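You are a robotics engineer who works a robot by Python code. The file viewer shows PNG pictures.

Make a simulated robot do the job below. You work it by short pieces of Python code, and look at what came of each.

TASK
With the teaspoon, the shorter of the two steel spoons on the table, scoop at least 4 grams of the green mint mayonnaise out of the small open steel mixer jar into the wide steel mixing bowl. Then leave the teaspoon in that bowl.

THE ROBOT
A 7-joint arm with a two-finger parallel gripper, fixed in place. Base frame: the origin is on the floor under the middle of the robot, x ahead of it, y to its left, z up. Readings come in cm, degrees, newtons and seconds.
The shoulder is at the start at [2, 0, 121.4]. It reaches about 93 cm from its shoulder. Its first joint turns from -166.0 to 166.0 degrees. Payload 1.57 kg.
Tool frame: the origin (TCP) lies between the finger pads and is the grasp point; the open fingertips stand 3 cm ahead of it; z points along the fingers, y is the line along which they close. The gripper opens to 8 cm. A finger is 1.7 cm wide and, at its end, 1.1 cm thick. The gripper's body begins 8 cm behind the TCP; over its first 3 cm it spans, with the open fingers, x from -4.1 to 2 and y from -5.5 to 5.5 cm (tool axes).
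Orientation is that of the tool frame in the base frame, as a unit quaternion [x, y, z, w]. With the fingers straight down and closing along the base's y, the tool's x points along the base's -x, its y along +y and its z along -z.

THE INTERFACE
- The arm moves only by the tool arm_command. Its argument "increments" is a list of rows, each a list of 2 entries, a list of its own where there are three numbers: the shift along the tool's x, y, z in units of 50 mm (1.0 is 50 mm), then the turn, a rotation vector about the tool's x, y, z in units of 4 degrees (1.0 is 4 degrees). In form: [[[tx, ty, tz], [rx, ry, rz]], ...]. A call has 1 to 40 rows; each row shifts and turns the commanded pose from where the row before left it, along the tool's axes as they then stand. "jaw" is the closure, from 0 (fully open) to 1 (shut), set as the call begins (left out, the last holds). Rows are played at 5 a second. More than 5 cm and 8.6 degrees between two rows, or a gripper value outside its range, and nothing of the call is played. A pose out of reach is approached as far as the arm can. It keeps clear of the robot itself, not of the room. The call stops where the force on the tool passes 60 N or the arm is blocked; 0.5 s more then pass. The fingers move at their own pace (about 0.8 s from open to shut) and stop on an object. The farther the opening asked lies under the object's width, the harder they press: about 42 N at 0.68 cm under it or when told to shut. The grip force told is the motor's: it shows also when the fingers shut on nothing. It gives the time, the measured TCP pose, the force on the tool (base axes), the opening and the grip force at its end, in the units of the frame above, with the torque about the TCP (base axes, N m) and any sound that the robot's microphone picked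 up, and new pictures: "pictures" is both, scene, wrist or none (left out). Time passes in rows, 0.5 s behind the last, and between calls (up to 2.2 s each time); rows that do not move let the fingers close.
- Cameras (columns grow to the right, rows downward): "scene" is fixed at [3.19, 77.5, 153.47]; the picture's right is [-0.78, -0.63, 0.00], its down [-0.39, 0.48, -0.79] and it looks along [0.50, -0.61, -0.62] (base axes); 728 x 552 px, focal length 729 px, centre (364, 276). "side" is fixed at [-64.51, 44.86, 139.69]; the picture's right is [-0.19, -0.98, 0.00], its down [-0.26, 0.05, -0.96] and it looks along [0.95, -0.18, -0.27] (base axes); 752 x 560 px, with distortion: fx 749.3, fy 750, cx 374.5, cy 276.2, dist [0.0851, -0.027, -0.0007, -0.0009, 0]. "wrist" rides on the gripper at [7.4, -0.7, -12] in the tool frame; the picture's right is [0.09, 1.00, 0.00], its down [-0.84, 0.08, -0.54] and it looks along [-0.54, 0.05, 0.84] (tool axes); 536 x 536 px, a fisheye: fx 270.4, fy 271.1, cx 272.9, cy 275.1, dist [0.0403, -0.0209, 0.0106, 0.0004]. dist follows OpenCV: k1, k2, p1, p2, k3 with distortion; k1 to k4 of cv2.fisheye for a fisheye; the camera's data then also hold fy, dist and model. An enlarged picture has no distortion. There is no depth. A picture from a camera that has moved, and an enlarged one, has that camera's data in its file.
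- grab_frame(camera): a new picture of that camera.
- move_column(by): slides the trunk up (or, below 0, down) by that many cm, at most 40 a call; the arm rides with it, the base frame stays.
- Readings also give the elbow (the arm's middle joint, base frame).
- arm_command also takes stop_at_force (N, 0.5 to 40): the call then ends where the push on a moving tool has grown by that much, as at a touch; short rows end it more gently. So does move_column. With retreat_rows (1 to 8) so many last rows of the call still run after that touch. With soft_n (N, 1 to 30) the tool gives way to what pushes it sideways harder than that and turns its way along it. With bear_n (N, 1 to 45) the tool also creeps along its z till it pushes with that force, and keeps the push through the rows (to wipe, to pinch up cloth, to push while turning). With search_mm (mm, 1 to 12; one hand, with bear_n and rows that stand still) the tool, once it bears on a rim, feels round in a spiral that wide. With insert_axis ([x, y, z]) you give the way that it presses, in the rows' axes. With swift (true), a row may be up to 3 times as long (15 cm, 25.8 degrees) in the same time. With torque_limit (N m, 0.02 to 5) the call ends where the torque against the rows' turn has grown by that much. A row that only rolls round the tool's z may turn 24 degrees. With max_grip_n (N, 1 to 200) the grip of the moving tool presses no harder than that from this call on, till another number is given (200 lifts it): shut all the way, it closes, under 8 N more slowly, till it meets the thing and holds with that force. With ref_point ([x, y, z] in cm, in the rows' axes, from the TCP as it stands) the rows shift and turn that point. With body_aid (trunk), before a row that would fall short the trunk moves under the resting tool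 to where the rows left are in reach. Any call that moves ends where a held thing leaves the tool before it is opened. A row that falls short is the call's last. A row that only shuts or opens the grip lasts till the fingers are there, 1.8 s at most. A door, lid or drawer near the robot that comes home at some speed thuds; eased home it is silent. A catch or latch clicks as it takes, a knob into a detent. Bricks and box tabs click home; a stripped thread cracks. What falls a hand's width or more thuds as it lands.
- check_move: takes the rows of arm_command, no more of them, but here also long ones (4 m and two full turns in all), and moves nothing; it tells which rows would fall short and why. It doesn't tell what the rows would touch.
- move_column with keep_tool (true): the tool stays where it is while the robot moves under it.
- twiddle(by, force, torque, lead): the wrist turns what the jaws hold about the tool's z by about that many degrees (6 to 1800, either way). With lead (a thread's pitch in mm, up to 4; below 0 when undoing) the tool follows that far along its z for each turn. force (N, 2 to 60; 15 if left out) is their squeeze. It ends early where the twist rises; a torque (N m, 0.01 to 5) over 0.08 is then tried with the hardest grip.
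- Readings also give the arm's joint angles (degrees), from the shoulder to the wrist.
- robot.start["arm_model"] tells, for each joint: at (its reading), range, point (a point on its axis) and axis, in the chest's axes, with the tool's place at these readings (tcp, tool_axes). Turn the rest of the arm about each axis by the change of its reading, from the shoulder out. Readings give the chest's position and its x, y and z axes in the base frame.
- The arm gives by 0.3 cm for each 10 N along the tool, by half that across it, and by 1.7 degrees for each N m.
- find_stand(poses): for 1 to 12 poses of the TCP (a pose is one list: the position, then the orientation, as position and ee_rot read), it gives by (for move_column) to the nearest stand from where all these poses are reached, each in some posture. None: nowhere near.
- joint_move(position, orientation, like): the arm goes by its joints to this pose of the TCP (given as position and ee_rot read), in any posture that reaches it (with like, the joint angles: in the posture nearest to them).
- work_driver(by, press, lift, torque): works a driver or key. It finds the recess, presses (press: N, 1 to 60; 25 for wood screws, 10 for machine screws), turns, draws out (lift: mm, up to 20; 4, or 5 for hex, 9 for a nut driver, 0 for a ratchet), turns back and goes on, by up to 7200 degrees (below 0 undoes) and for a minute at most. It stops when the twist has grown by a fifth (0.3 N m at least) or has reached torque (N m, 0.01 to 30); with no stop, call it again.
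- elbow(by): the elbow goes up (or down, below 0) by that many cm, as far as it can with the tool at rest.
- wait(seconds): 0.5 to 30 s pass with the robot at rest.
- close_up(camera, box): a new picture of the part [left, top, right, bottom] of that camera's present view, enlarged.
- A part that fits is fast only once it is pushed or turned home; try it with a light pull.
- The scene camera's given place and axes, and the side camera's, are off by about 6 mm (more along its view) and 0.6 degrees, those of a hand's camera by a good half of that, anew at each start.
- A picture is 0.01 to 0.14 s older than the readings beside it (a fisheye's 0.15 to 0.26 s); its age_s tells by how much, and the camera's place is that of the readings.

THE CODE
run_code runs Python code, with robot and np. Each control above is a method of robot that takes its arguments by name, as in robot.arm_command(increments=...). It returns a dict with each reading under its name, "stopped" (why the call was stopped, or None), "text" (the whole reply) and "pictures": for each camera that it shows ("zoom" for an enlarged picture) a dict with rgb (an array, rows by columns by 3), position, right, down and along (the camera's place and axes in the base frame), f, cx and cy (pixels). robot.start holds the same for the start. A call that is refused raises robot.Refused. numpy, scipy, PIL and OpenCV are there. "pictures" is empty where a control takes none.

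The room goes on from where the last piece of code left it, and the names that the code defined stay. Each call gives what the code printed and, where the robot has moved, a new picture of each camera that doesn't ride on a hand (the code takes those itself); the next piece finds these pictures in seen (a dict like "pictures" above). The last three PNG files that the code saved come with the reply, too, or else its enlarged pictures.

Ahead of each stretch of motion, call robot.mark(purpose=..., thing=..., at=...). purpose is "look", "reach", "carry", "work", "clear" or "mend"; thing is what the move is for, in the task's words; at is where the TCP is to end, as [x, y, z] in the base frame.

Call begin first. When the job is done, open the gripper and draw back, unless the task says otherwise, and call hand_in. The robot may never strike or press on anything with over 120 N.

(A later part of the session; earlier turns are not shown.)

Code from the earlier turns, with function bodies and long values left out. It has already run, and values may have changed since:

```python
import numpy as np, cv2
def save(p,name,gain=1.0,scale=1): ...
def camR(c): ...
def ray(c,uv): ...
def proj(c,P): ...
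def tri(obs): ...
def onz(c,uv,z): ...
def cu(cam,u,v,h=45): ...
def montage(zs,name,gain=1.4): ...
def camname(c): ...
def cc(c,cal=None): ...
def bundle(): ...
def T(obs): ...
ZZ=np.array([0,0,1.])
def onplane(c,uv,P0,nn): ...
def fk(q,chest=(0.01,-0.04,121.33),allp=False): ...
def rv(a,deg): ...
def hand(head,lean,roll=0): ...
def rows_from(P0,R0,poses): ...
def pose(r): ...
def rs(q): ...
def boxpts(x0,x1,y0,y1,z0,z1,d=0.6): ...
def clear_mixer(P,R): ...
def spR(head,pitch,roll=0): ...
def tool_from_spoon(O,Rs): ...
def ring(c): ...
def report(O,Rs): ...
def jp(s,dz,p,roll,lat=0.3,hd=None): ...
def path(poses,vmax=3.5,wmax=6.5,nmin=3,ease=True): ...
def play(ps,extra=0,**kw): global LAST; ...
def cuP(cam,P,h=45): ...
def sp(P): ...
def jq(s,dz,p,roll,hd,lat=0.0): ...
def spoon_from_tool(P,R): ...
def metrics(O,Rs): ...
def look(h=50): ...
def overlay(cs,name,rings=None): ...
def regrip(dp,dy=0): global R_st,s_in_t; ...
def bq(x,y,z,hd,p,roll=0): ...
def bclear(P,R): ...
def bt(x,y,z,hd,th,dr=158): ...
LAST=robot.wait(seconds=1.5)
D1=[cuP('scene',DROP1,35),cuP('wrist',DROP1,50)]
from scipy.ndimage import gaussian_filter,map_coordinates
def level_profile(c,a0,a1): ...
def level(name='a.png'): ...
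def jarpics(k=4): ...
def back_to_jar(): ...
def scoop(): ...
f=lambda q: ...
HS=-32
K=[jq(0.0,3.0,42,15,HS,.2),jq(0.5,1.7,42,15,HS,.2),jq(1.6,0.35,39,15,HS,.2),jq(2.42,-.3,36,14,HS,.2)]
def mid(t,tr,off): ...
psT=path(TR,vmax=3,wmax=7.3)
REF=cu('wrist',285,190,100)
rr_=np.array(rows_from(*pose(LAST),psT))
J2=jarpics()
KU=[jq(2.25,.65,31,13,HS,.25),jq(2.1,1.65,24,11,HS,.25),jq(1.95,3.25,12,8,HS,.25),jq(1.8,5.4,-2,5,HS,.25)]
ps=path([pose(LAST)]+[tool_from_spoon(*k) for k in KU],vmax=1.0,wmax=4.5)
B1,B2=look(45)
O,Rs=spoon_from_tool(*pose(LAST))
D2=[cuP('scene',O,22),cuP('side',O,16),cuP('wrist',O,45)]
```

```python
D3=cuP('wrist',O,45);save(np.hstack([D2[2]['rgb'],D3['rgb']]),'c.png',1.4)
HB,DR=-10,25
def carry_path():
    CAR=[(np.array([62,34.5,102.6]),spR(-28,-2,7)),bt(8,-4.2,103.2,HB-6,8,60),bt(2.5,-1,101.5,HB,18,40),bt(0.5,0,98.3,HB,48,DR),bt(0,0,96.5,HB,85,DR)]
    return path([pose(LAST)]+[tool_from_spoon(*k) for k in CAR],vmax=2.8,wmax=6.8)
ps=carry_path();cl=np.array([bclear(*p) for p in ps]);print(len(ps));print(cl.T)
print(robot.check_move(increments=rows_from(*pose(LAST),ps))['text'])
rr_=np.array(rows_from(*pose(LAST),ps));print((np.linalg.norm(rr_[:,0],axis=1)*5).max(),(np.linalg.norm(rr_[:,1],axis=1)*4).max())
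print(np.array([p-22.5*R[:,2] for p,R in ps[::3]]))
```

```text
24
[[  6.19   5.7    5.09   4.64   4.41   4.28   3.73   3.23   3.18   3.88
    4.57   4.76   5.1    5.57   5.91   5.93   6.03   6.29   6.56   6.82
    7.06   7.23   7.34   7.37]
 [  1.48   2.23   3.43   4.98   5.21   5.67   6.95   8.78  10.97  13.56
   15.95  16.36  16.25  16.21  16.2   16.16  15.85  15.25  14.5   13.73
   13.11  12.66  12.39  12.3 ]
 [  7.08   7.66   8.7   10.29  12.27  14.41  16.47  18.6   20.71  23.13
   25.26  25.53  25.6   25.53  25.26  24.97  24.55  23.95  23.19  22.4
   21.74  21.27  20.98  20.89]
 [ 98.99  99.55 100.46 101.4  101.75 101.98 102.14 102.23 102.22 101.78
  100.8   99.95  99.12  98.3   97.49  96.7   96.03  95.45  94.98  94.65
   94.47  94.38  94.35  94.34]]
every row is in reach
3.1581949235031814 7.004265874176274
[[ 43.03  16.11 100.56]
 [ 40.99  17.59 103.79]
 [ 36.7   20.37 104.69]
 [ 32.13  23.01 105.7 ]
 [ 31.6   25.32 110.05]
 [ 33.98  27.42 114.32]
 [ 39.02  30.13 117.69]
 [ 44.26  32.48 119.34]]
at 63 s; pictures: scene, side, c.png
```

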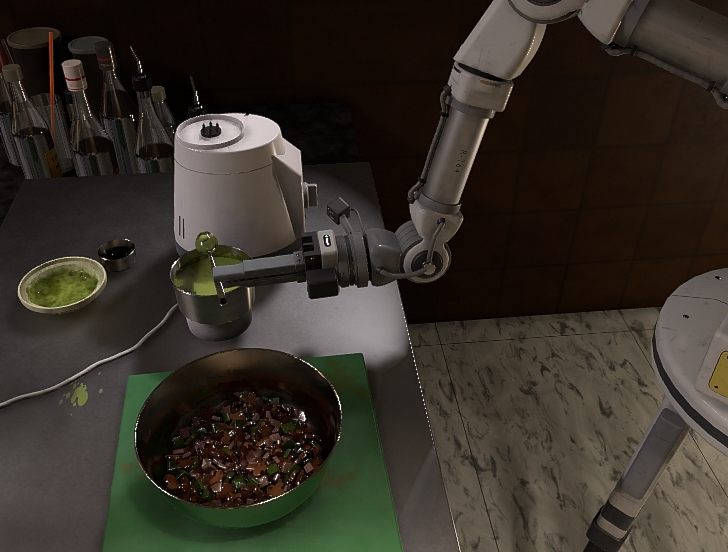

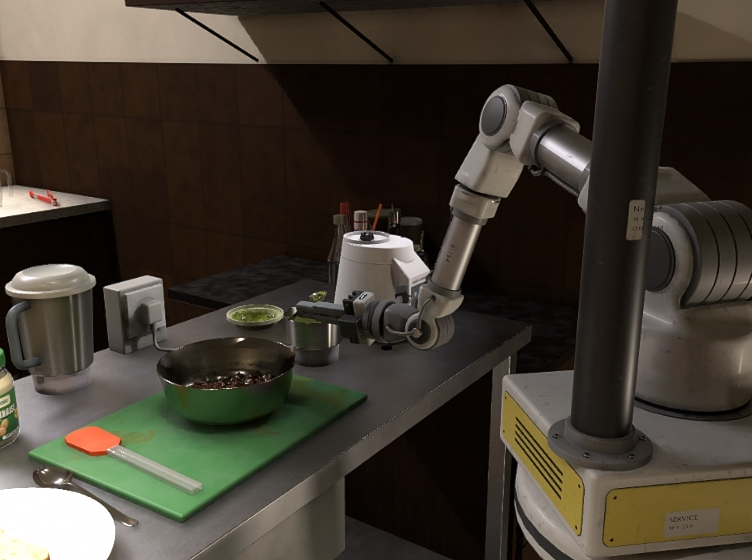

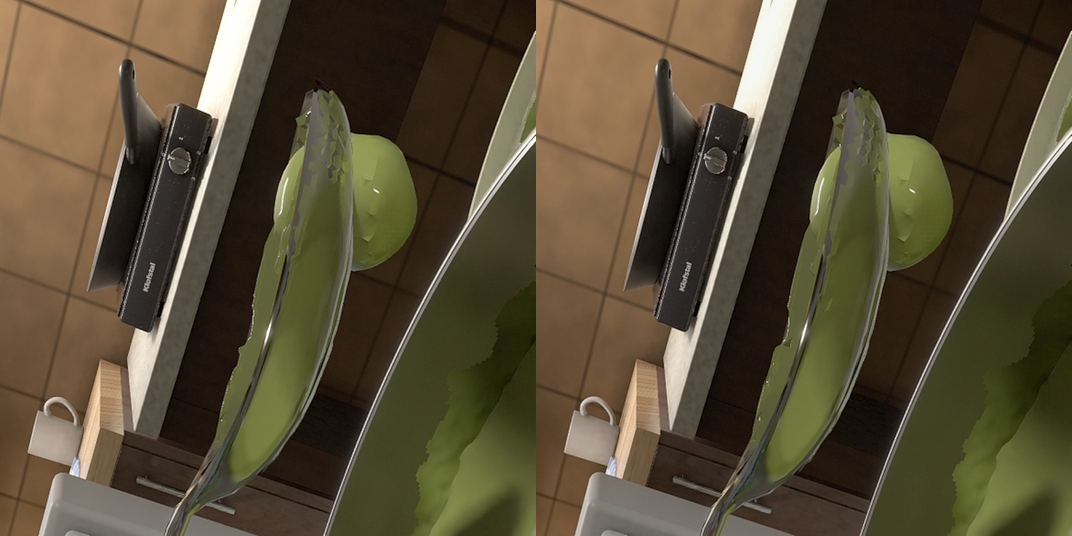

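```python
robot.mark(purpose='carry',thing='green mint mayonnaise',at=[float(x) for x in ps[-1][0]])
r=play(ps)
def trio():
    O,Rs=spoon_from_tool(*pose(LAST));O=O-1.2*ZZ
    D=[cuP('scene',O,40),cuP('side',O,28),cuP('wrist',O,70)];return np.hstack([D[0]['rgb'][:536,120:620],D[1]['rgb'][:536,130:630],D[2]['rgb']])
save(trio(),'a.png',1.5)
robot.mark(purpose='work',thing='green mint mayonnaise',at=LAST['position'])
LAST=robot.wait(seconds=0.7);save(trio(),'b.png',1.5)
LAST=robot.wait(seconds=0.8);save(trio(),'c.png',1.5)
```

```text
t: 68.4
position: [40.68, 48.56, 103.67]
ee_rot: [0.835, -0.395, -0.255, -0.285]
force: [0.8, 0.6, -0.6]
wrist_torque: [-0.01, 0.03, 0.02]
gripper_width: 0.2
grip_force: 25.0
joint angles: [3.2, 77.1, 72.8, 89.4, 134.4, -35.0, 113.5]
elbow: [37.41, 1.18, 128.39]
joints allow a turn about the tool's z of: [80.0, -300.0]
trunk travel left (down, up): [-39.4, 8.6]
chest position: [-0.0, 0.08, 121.52]
chest axes: [[1.0, 0.0, 0.0001], [0.0, 1.0, -0.0002], [-0.0001, 0.0002, 1.0]]
err [-0.08  0.23 -0.11] [-0.42 -0.23 -0.03]
at 70 s; pictures: scene, side, a.png, b.png, c.png
```

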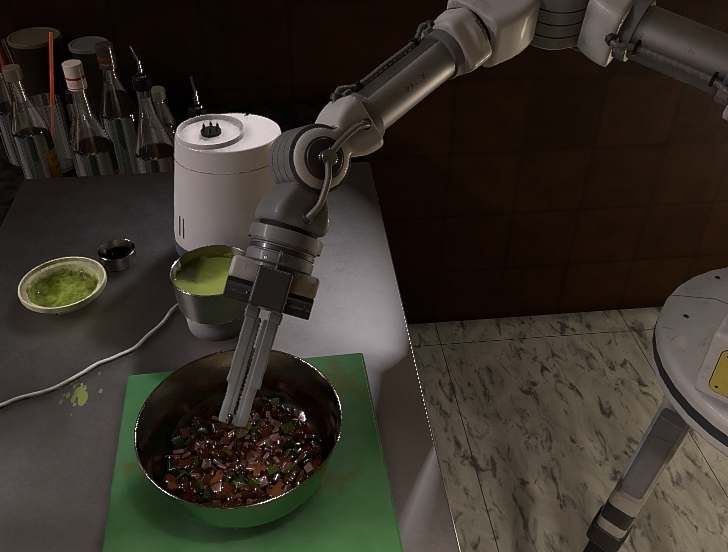

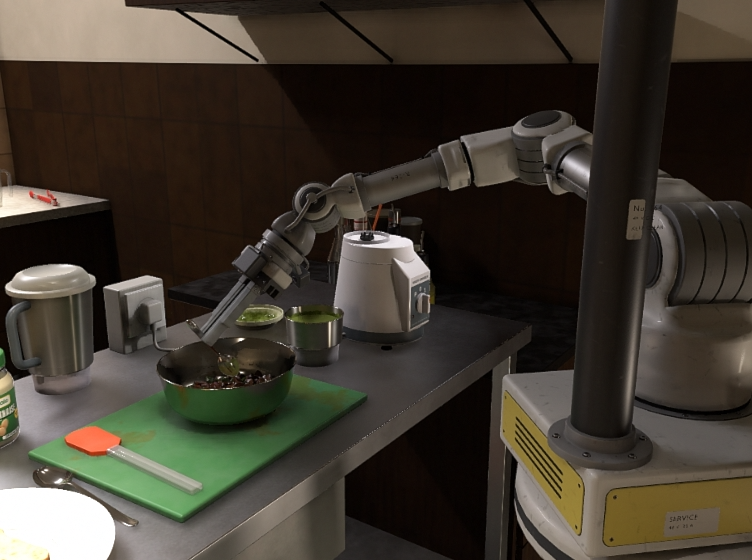

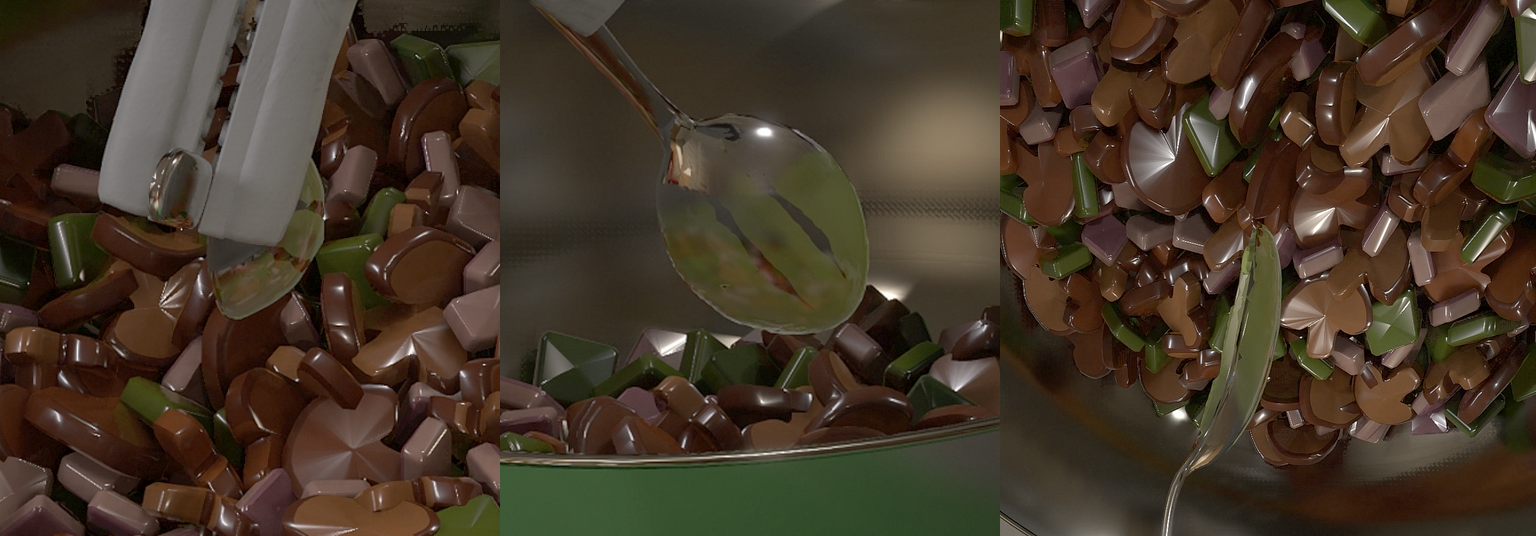

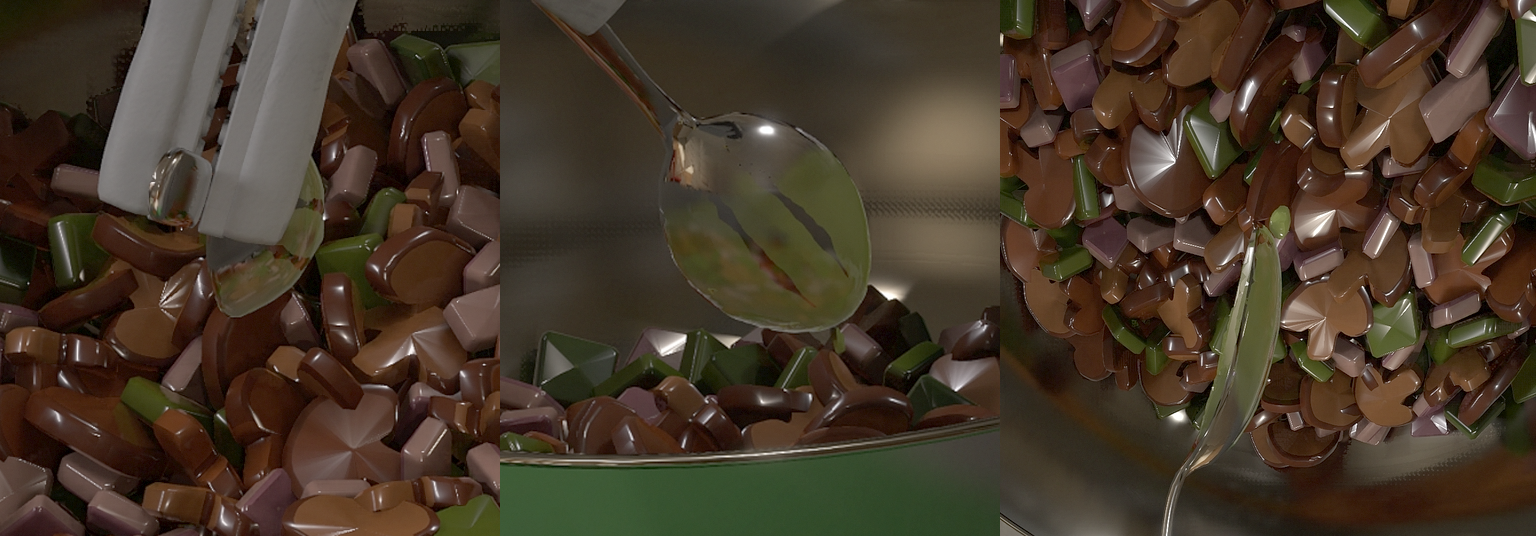

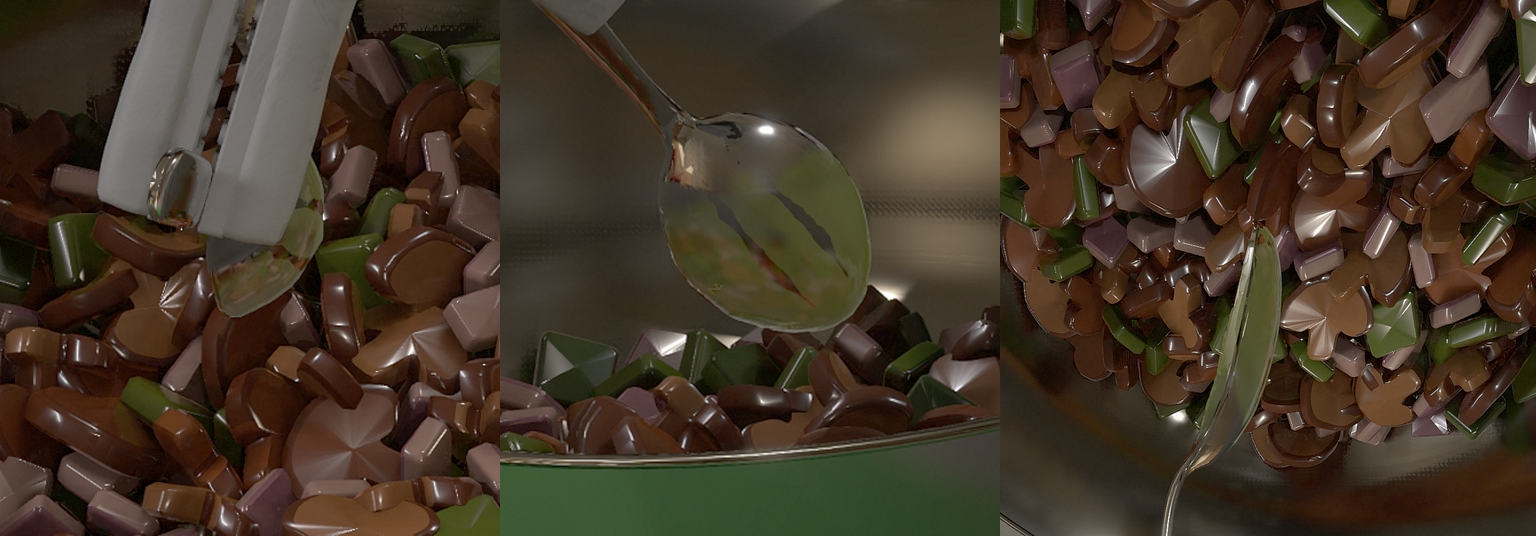

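```python
a=robot.close_up(camera='scene',box=[100,250,340,430])['pictures']['zoom'];b=robot.close_up(camera='side',box=[230,300,380,412])['pictures']['zoom']
montage([a,b],'a.png');save(robot.grab_frame(camera='wrist')['pictures']['wrist'],'b.png',1.4,1.5)
montage([REF,cu('wrist',285,190,100)],'c.png');print(LAST['text'])
```

```text
a.png offsets [   0  728 1480]
c.png offsets [   0  536 1072]
t: 70.3
position: [40.71, 48.54, 103.68]
ee_rot: [0.835, -0.394, -0.256, -0.285]
force: [0.0, -0.1, 0.7]
mean force: [-0.07, -0.24, -0.76]
wrist_torque: [0.02, -0.02, 0.0]
gripper_width: 0.2
grip_force: 25.8
joint angles: [3.3, 77.0, 72.7, 89.4, 134.3, -34.8, 113.5]
elbow: [37.47, 1.27, 128.38]
trunk travel left (down, up): [-39.4, 8.6]
chest position: [0.01, 0.06, 121.52]
chest axes: [[1.0, 0.0, 0.0], [0.0, 1.0, 0.0], [0.0, 0.0, 1.0]]
at 73 s; pictures: a.png, b.png, c.png
```

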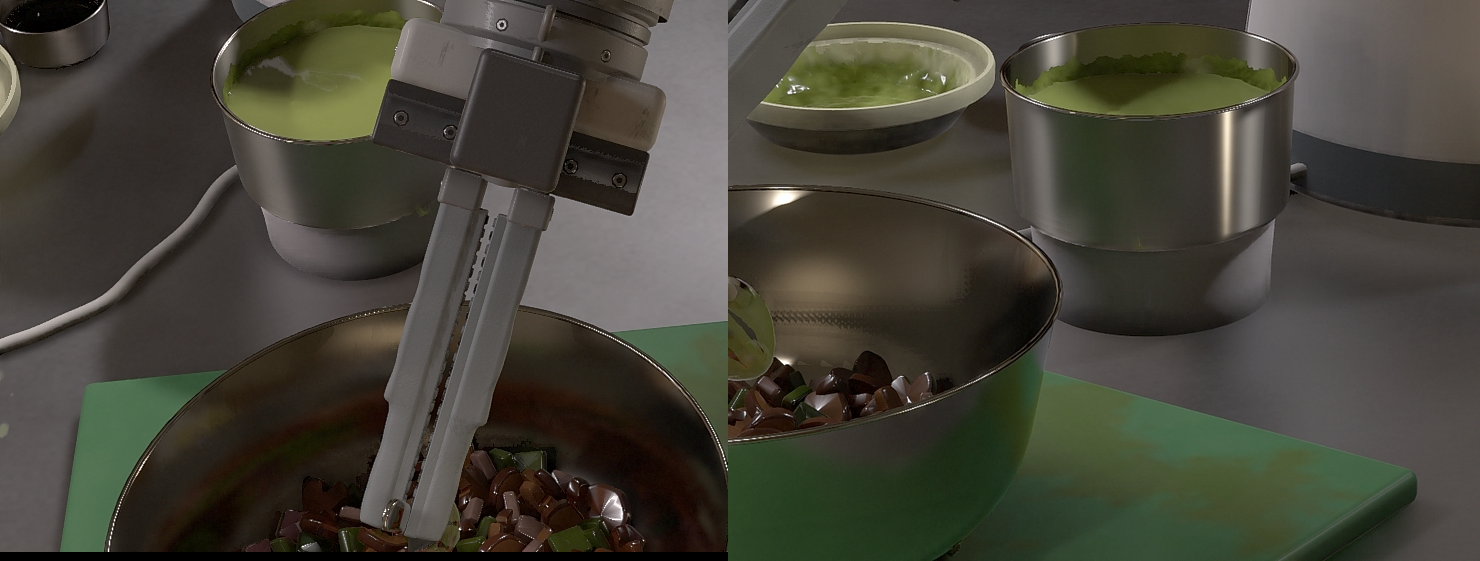

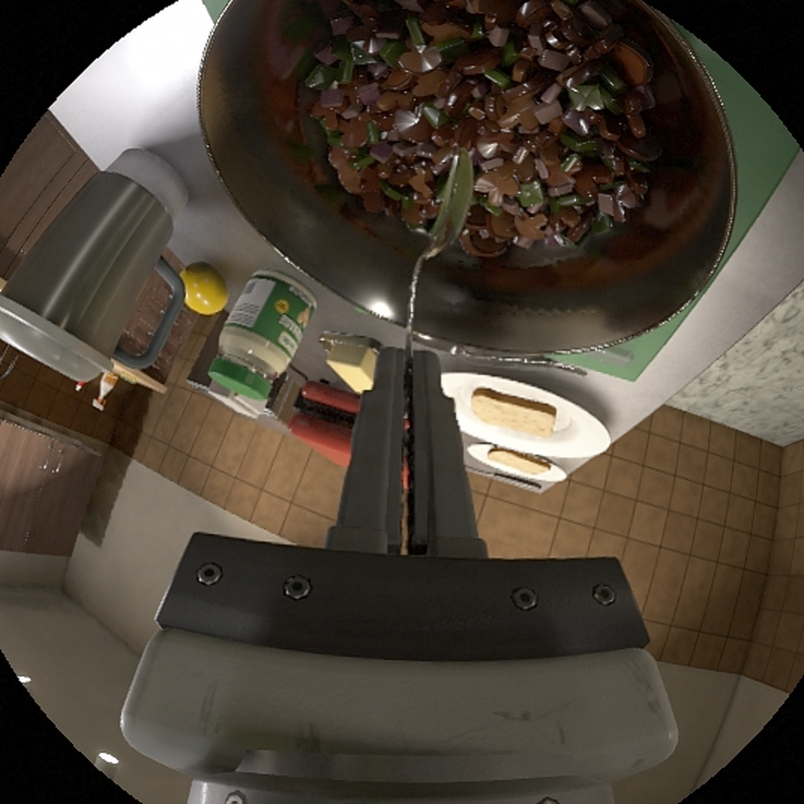

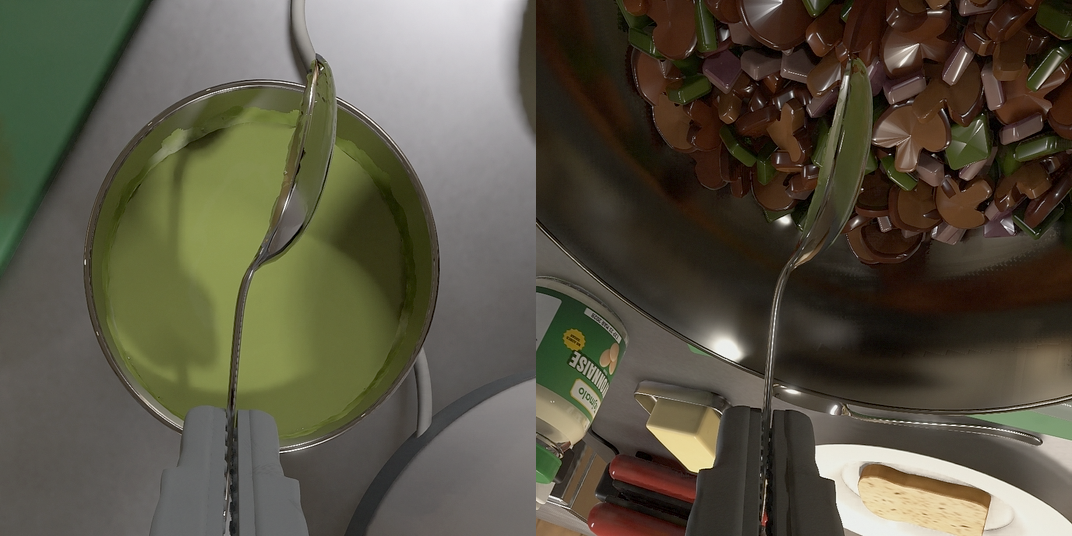

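```python
K=[jq(-0.9,3.0,44,12,HS,.3),jq(-0.6,1.7,44,12,HS,.3),jq(0.9,0.25,41,12,HS,.3),jq(2.35,-.62,38.5,11,HS,.35)]
KU=[jq(2.3,.4,32,9,HS,.35),jq(2.1,1.5,24,7,HS,.3),jq(1.95,3.2,12,6,HS,.25),jq(1.8,5.4,-2,5,HS,.25)]
RET=[bt(0.8,-.3,99,HB,58,DR),bt(8,-4.5,102,HB-9,36,15),(np.array([58,36,101.3]),spR(HS+4,35,13)),jq(-1.6,5.2,42,12,HS,.4),K[0]]
ps=path([pose(LAST)]+[tool_from_spoon(*k) for k in RET],vmax=3.2,wmax=6.8)
cl=np.array([bclear(*p) for p in ps]);print(len(ps),cl.min(0))
ps2=path([ps[-1]]+[tool_from_spoon(*k) for k in K[1:]+KU],vmax=0.9,wmax=4)
m=np.array([metrics(*spoon_from_tool(*p)) for p in ps2]);print(m.T,min(clear_mixer(*p) for p in ps2))
c=robot.check_move(increments=rows_from(*pose(LAST),ps+ps2[1::2]))['text'];print(c)
assert 'every row' in c and cl[:,:3].min()>1.5 and m[:,0].min()>0.45
robot.mark(purpose='carry',thing='teaspoon',at=[float(x) for x in ps[-1][0]])
r=play(ps)
assert r['stopped'] is None and np.linalg.norm(pose(LAST)[0]-ps[-1][0])<0.45 and 0.1<r['gripper_width']<0.3
ps=path([pose(LAST)]+[tool_from_spoon(*k) for k in K[1:]],vmax=0.6,wmax=3)
robot.mark(purpose='work',thing='green mint mayonnaise',at=[float(x) for x in ps[-1][0]])
r=play(ps,stop_at_force=2.2)
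print(report(*spoon_from_tool(*pose(LAST))))
B1,B2=look(50);overlay(B1,'a.png')
```

```text
17 [ 3.53  3.04  8.35 94.33]
[[ 3.39  3.19  2.89  2.21  1.48  1.08  0.8   0.64  0.66  0.7   0.67  0.67
   0.72  0.78  0.87  0.99  1.11  1.22  1.29  1.33  1.35]
 [ 2.7   2.65  2.55  2.34  1.94  2.54  3.39  4.13  4.27  4.3   4.29  4.27
   4.29  4.3   4.31  4.33  4.32  4.3   4.28  4.26  4.26]
 [ 1.1   0.78  0.28 -0.35 -0.92 -1.39 -1.96 -2.28 -1.75 -1.   -0.4   0.2
   0.78  1.37  1.99  2.63  3.24  3.74  4.11  4.33  4.4 ]
 [47.14 47.25 47.45 47.75 48.19 48.66 49.26 49.76 49.59 49.28 49.08 48.92
  48.79 48.7  48.66 48.67 48.69 48.72 48.75 48.78 48.79]] 5.309022109962067
every row is in reach
t: 79.4
position: [57.66, 34.44, 102.42]
ee_rot: [0.648, -0.483, 0.044, -0.587]
force: [-0.4, -0.3, -1.1]
wrist_torque: [0.01, -0.01, 0.01]
gripper_width: 0.2
grip_force: 25.0
joint angles: [-2.9, 57.1, 25.8, 107.4, 150.7, 45.7, 111.8]
elbow: [33.88, 3.09, 138.61]
joints allow a turn about the tool's z of: [100.0, -350.0]
trunk travel left (down, up): [-39.4, 8.6]
chest position: [0.02, 0.07, 121.52]
chest axes: [[1.0, 0.0, -0.0001], [0.0, 1.0, -0.0001], [0.0001, 0.0001, 1.0]]
err [-0.17  0.03 -0.22] [ 0.04  0.25 -0.07]
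t: 82.1
position: [60.24, 32.62, 98.57]
ee_rot: [0.659, -0.449, 0.078, -0.598]
force: [0.1, 0.0, 0.0]
wrist_torque: [0.0, 0.01, 0.01]
gripper_width: 0.2
grip_force: 25.1
joint angles: [-3.2, 63.8, 22.0, 101.2, 145.7, 49.5, 109.3]
elbow: [35.63, 3.27, 134.54]
joints allow a turn about the tool's z of: [130.0, -340.0]
trunk travel left (down, up): [-39.4, 8.6]
chest position: [0.02, 0.07, 121.44]
chest axes: [[1.0, 0.0, -0.0001], [0.0, 1.0, -0.0001], [0.0001, 0.0001, 1.0]]
err [ 0.09 -0.17  0.12] [ 0.08 -0.02 -0.26]
reach 49.7 mixer 5.2 handle-rim 1.82 fing-rim 0.76 fing-mayo 1.86 bowl r 4.34 top 1.14 low -2.14
a.png offsets [   0  728 1480]
b.png offsets [   0  536 1072 1608]
a.png offsets [   0  728 1480]
at 83 s; pictures: scene, side, b.png, a.png
```

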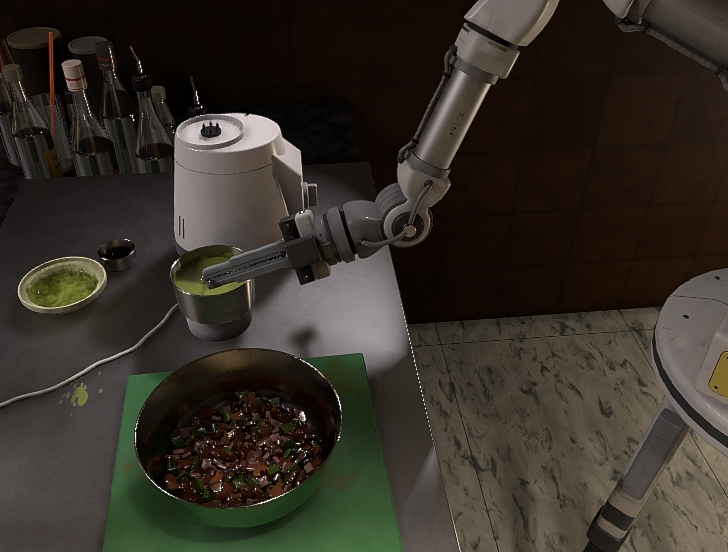

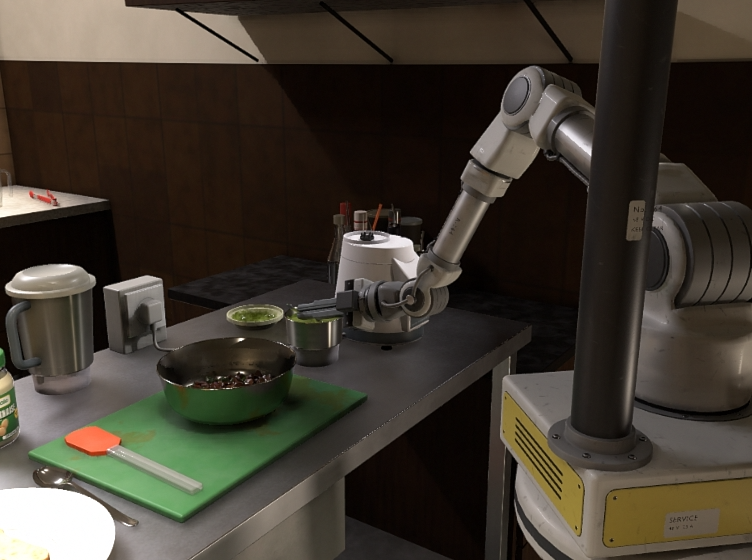

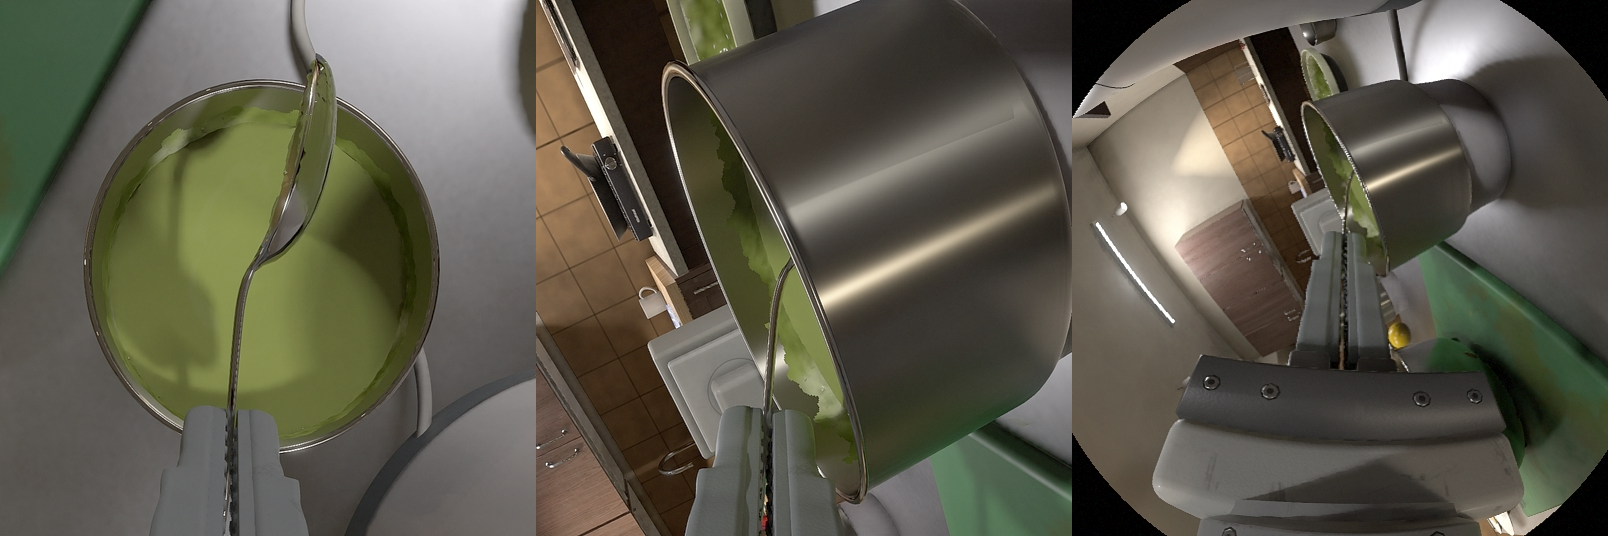

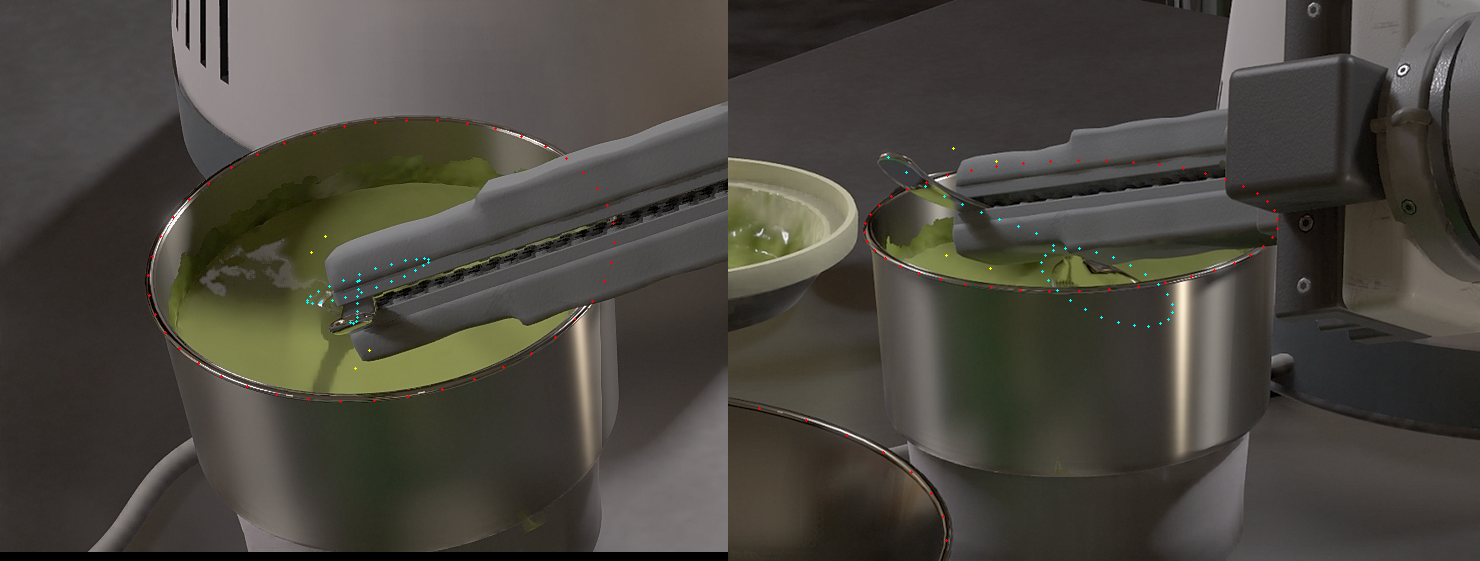

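```python
ps=path([pose(LAST)]+[tool_from_spoon(*k) for k in KU],vmax=1.1,wmax=5)
print(np.array([metrics(*spoon_from_tool(*p)) for p in ps]).T)
robot.mark(purpose='work',thing='green mint mayonnaise',at=[float(x) for x in ps[-1][0]])
r=play(ps,stop_at_force=3)
B1,B2=look(45)
O,Rs=spoon_from_tool(*pose(LAST))
D2=[cuP('scene',O,22),cuP('side',O,16),cuP('wrist',O,45)];save(np.hstack([D2[0]['rgb'][:536,120:620],D2[1]['rgb'][:536,130:630],D2[2]['rgb']]),'c.png',1.4)
for c in D2: print('px per cm',c['f']/((O-c['position'])@c['along']))
```

```text
[[ 0.75  0.72  0.68  0.66  0.71  0.79  0.91  1.06  1.21  1.31  1.35]
 [ 4.33  4.3   4.29  4.27  4.29  4.3   4.32  4.33  4.3   4.27  4.26]
 [-1.97 -1.45 -0.73  0.01  0.72  1.45  2.21  2.99  3.72  4.23  4.4 ]
 [49.64 49.45 49.18 48.96 48.81 48.7  48.66 48.67 48.71 48.77 48.79]]
t: 85.2
position: [58.15, 32.93, 99.37]
ee_rot: [0.7, -0.186, 0.315, -0.613]
force: [-0.4, 0.0, 0.5]
wrist_torque: [0.01, 0.01, 0.0]
gripper_width: 0.2
grip_force: 25.3
joint angles: [-11.6, 66.5, 11.9, 103.2, 148.0, 72.4, 74.1]
elbow: [35.44, 7.75, 132.69]
joints allow a turn about the tool's z of: [180.0, -270.0]
trunk travel left (down, up): [-39.4, 8.6]
chest position: [0.01, 0.06, 121.48]
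chest axes: [[1.0, 0.0, 0.0], [0.0, 1.0, 0.0], [0.0, 0.0, 1.0]]
err [ 0.06  0.02 -0.04] [-0.07 -0.1   0.13]
a.png offsets [   0  728 1480]
b.png offsets [   0  536 1072 1608]
px per cm 99.15324919557612
px per cm 86.97753991509468
px per cm 86.91875281463052
at 86 s; pictures: scene, side, a.png, b.png, c.png
```

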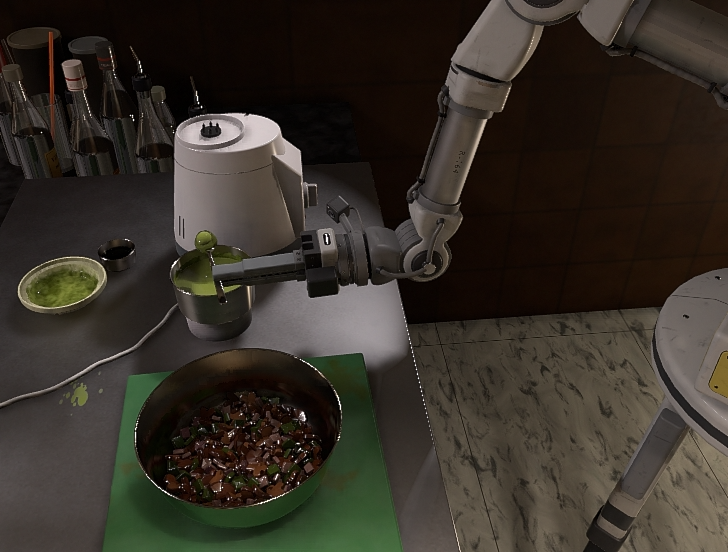

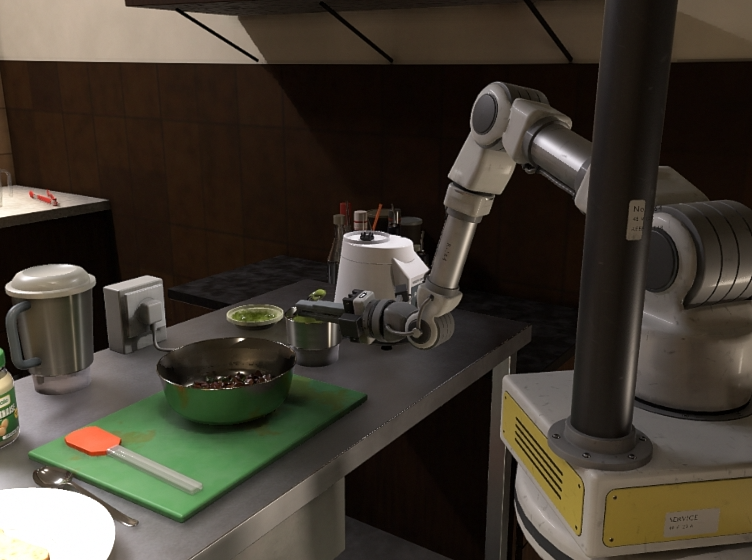

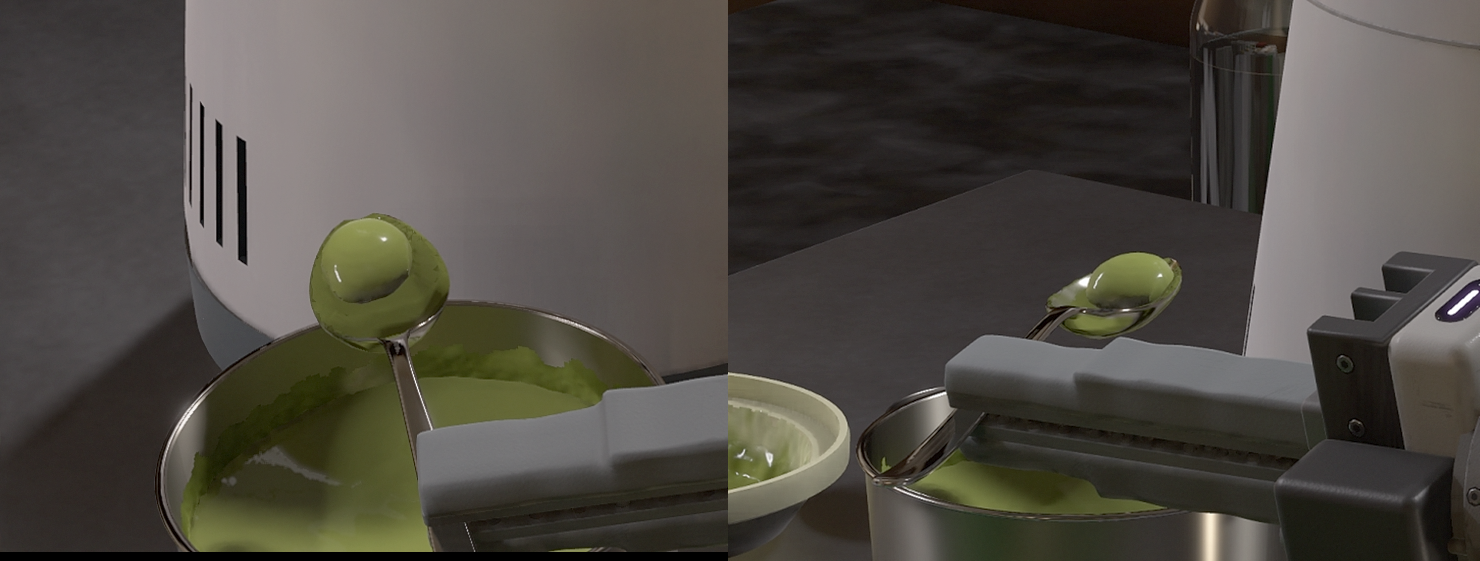

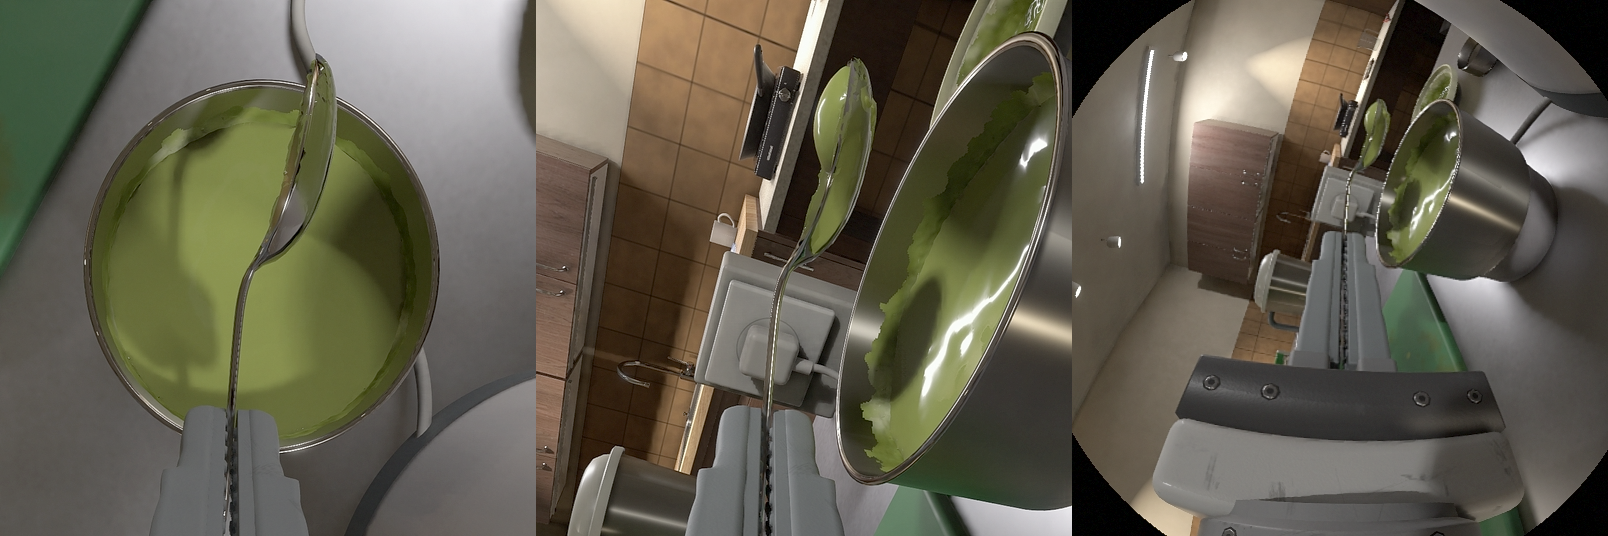

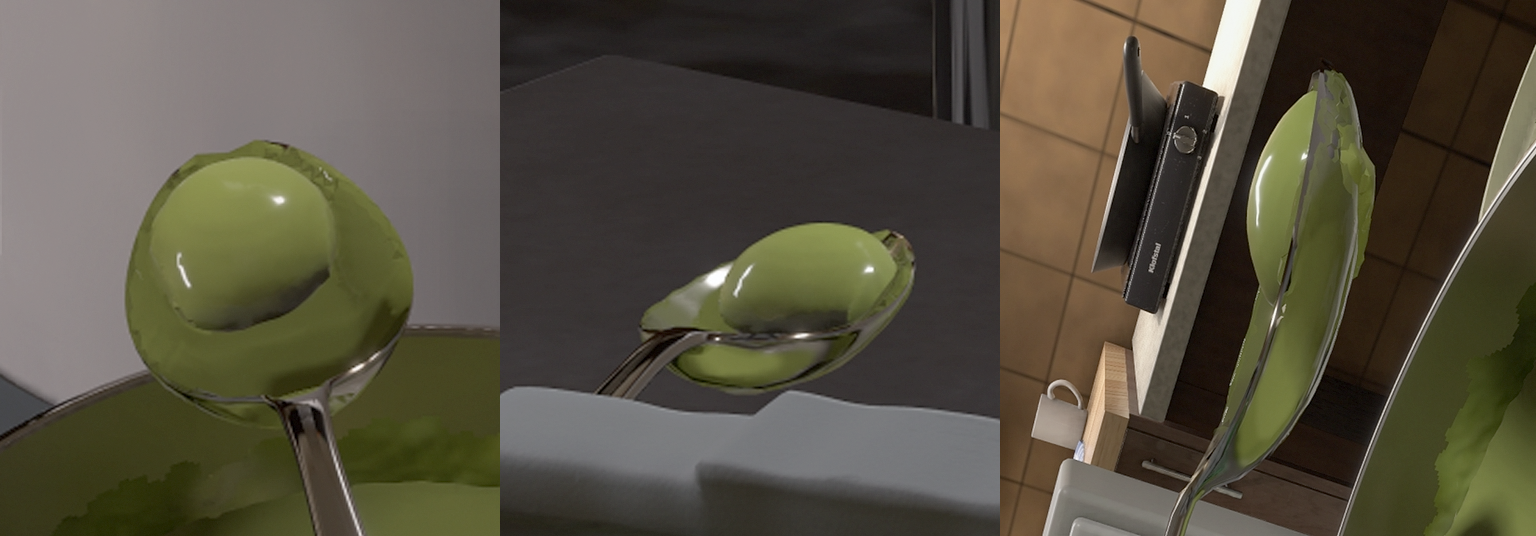

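```python
print('food',T([(D1[0],(487,305)),(D1[1],(985-728,318))]),T([(D1[0],(625,305)),(D1[1],(895-728,290))]),T([(D1[0],(455,128)),(D1[1],(970-728,447))]))
HB,DR=-10,40
CAR=[(np.array([62,34.5,102.6]),spR(-28,-2,7)),bt(8.5,-4.2,103.2,HB-6,8,60),bt(3.5,-1.2,101.5,HB,18,50),bt(2.2,-.4,98.3,HB,48,DR),bt(2,-.3,96.3,HB,85,DR)]
ps=path([pose(LAST)]+[tool_from_spoon(*k) for k in CAR],vmax=2.8,wmax=6.8)
cl=np.array([bclear(*p) for p in ps]);print(len(ps),cl.min(0))
PL=[tool_from_spoon(*bq(3.2,-.5,z,HB,12,70)) for z in (94.5,93,90.7)];print(np.array([bclear(*p) for p in PL]))
c=robot.check_move(increments=rows_from(*pose(LAST),ps+PL))['text'];print(c)
assert 'every row' in c and cl[:,0].min()>2.3
robot.mark(purpose='carry',thing='green mint mayonnaise',at=[float(x) for x in ps[-1][0]])
r=play(ps)
save(trio(),'a.png',1.5)
robot.mark(purpose='work',thing='green mint mayonnaise',at=LAST['position'])
LAST=robot.wait(seconds=0.7);save(trio(),'b.png',1.5)
```

```text
food (array([40.36, 48.1 , 92.2 ]), array([0.04, 0.04])) (array([38.79, 47.21, 92.43]), array([0.14, 0.14])) (array([42.84, 46.33, 91.97]), array([0.12, 0.12]))
23 [ 3.03  1.57  7.25 94.37]
[[ 2.42 15.45 29.52 93.08]
 [ 3.56 15.71 29.33 91.58]
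 [ 2.2  16.37 29.05 89.28]]
every row is in reach
t: 93.6
position: [41.33, 49.02, 102.78]
ee_rot: [0.918, -0.297, -0.186, -0.186]
force: [-0.1, -0.1, -0.3]
wrist_torque: [-0.01, 0.01, 0.01]
gripper_width: 0.2
grip_force: 25.4
joint angles: [-6.6, 73.4, 68.6, 77.3, 136.0, -51.8, 102.0]
elbow: [36.3, 6.96, 130.49]
joints allow a turn about the tool's z of: [80.0, -280.0]
trunk travel left (down, up): [-39.4, 8.6]
chest position: [0.01, 0.09, 121.44]
chest axes: [[1.0, 0.0, 0.0], [0.0, 1.0, -0.0003], [0.0, 0.0003, 1.0]]
err [-0.09  0.17 -0.03] [-0.27 -0.03  0.19]
at 94 s; pictures: scene, side, a.png, b.png
```

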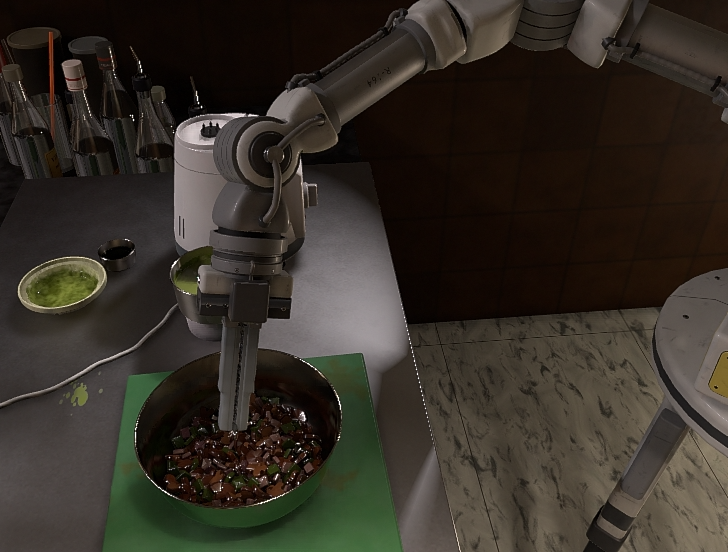

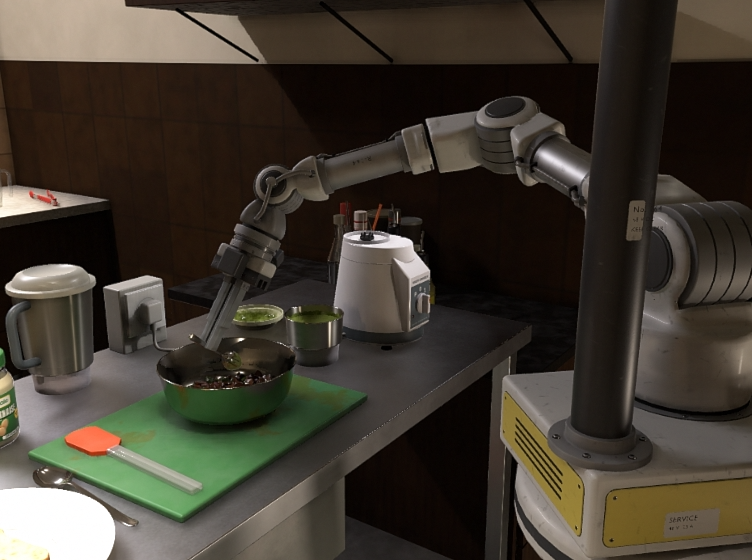

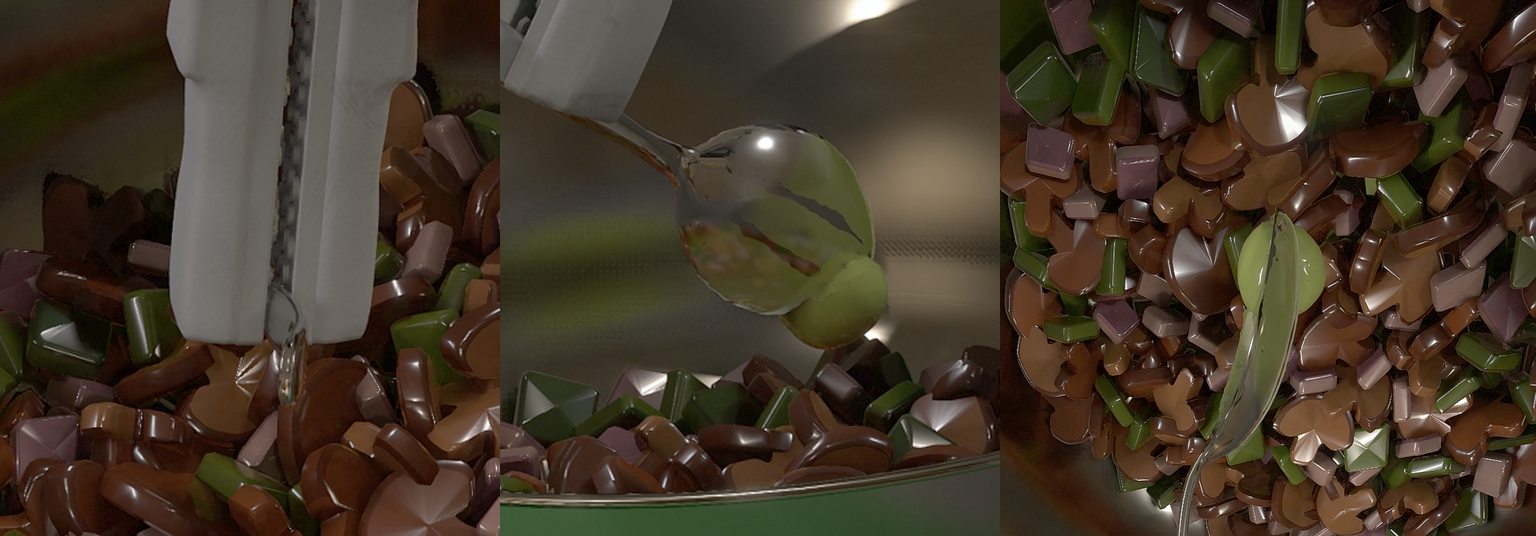

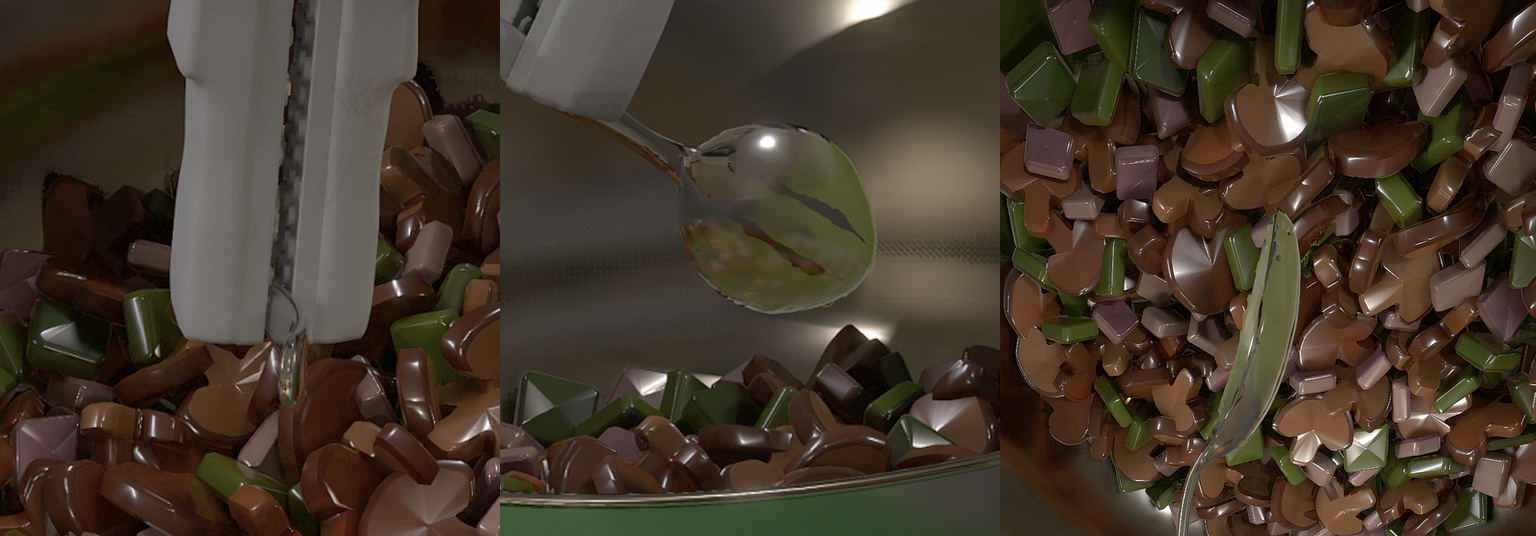

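```python
J3=jarpics()
save(np.vstack([J2[1]['rgb'][170:400,60:700],J3[1]['rgb'][170:400,60:700]]).astype(np.uint8),'a.png',1.5,2)
ims=[]
for c in (J2[1],J3[1]):
    zs,im=level_profile(c,-60,60);ims.append(im[::-1])
save(np.clip(np.hstack(ims),0,255).astype(np.uint8),'b.png',1.6,3)
es=[]
for im in ims:
    g=gaussian_filter(np.log(im[...,2]+4),(2.5,3),order=(1,0));i=g[8:70].argmax(0)+8;es.append(i)
print(np.array([np.median((es[1]-es[0])[k:k+20])*0.1 for k in range(0,240,20)]),'mm drop')
```

```text
[ 1.2   1.05  0.9   0.55 -1.2  -3.35  1.05  0.9   0.5   0.25  0.4   1.1 ] mm drop
at 97 s; pictures: a.png, b.png
```

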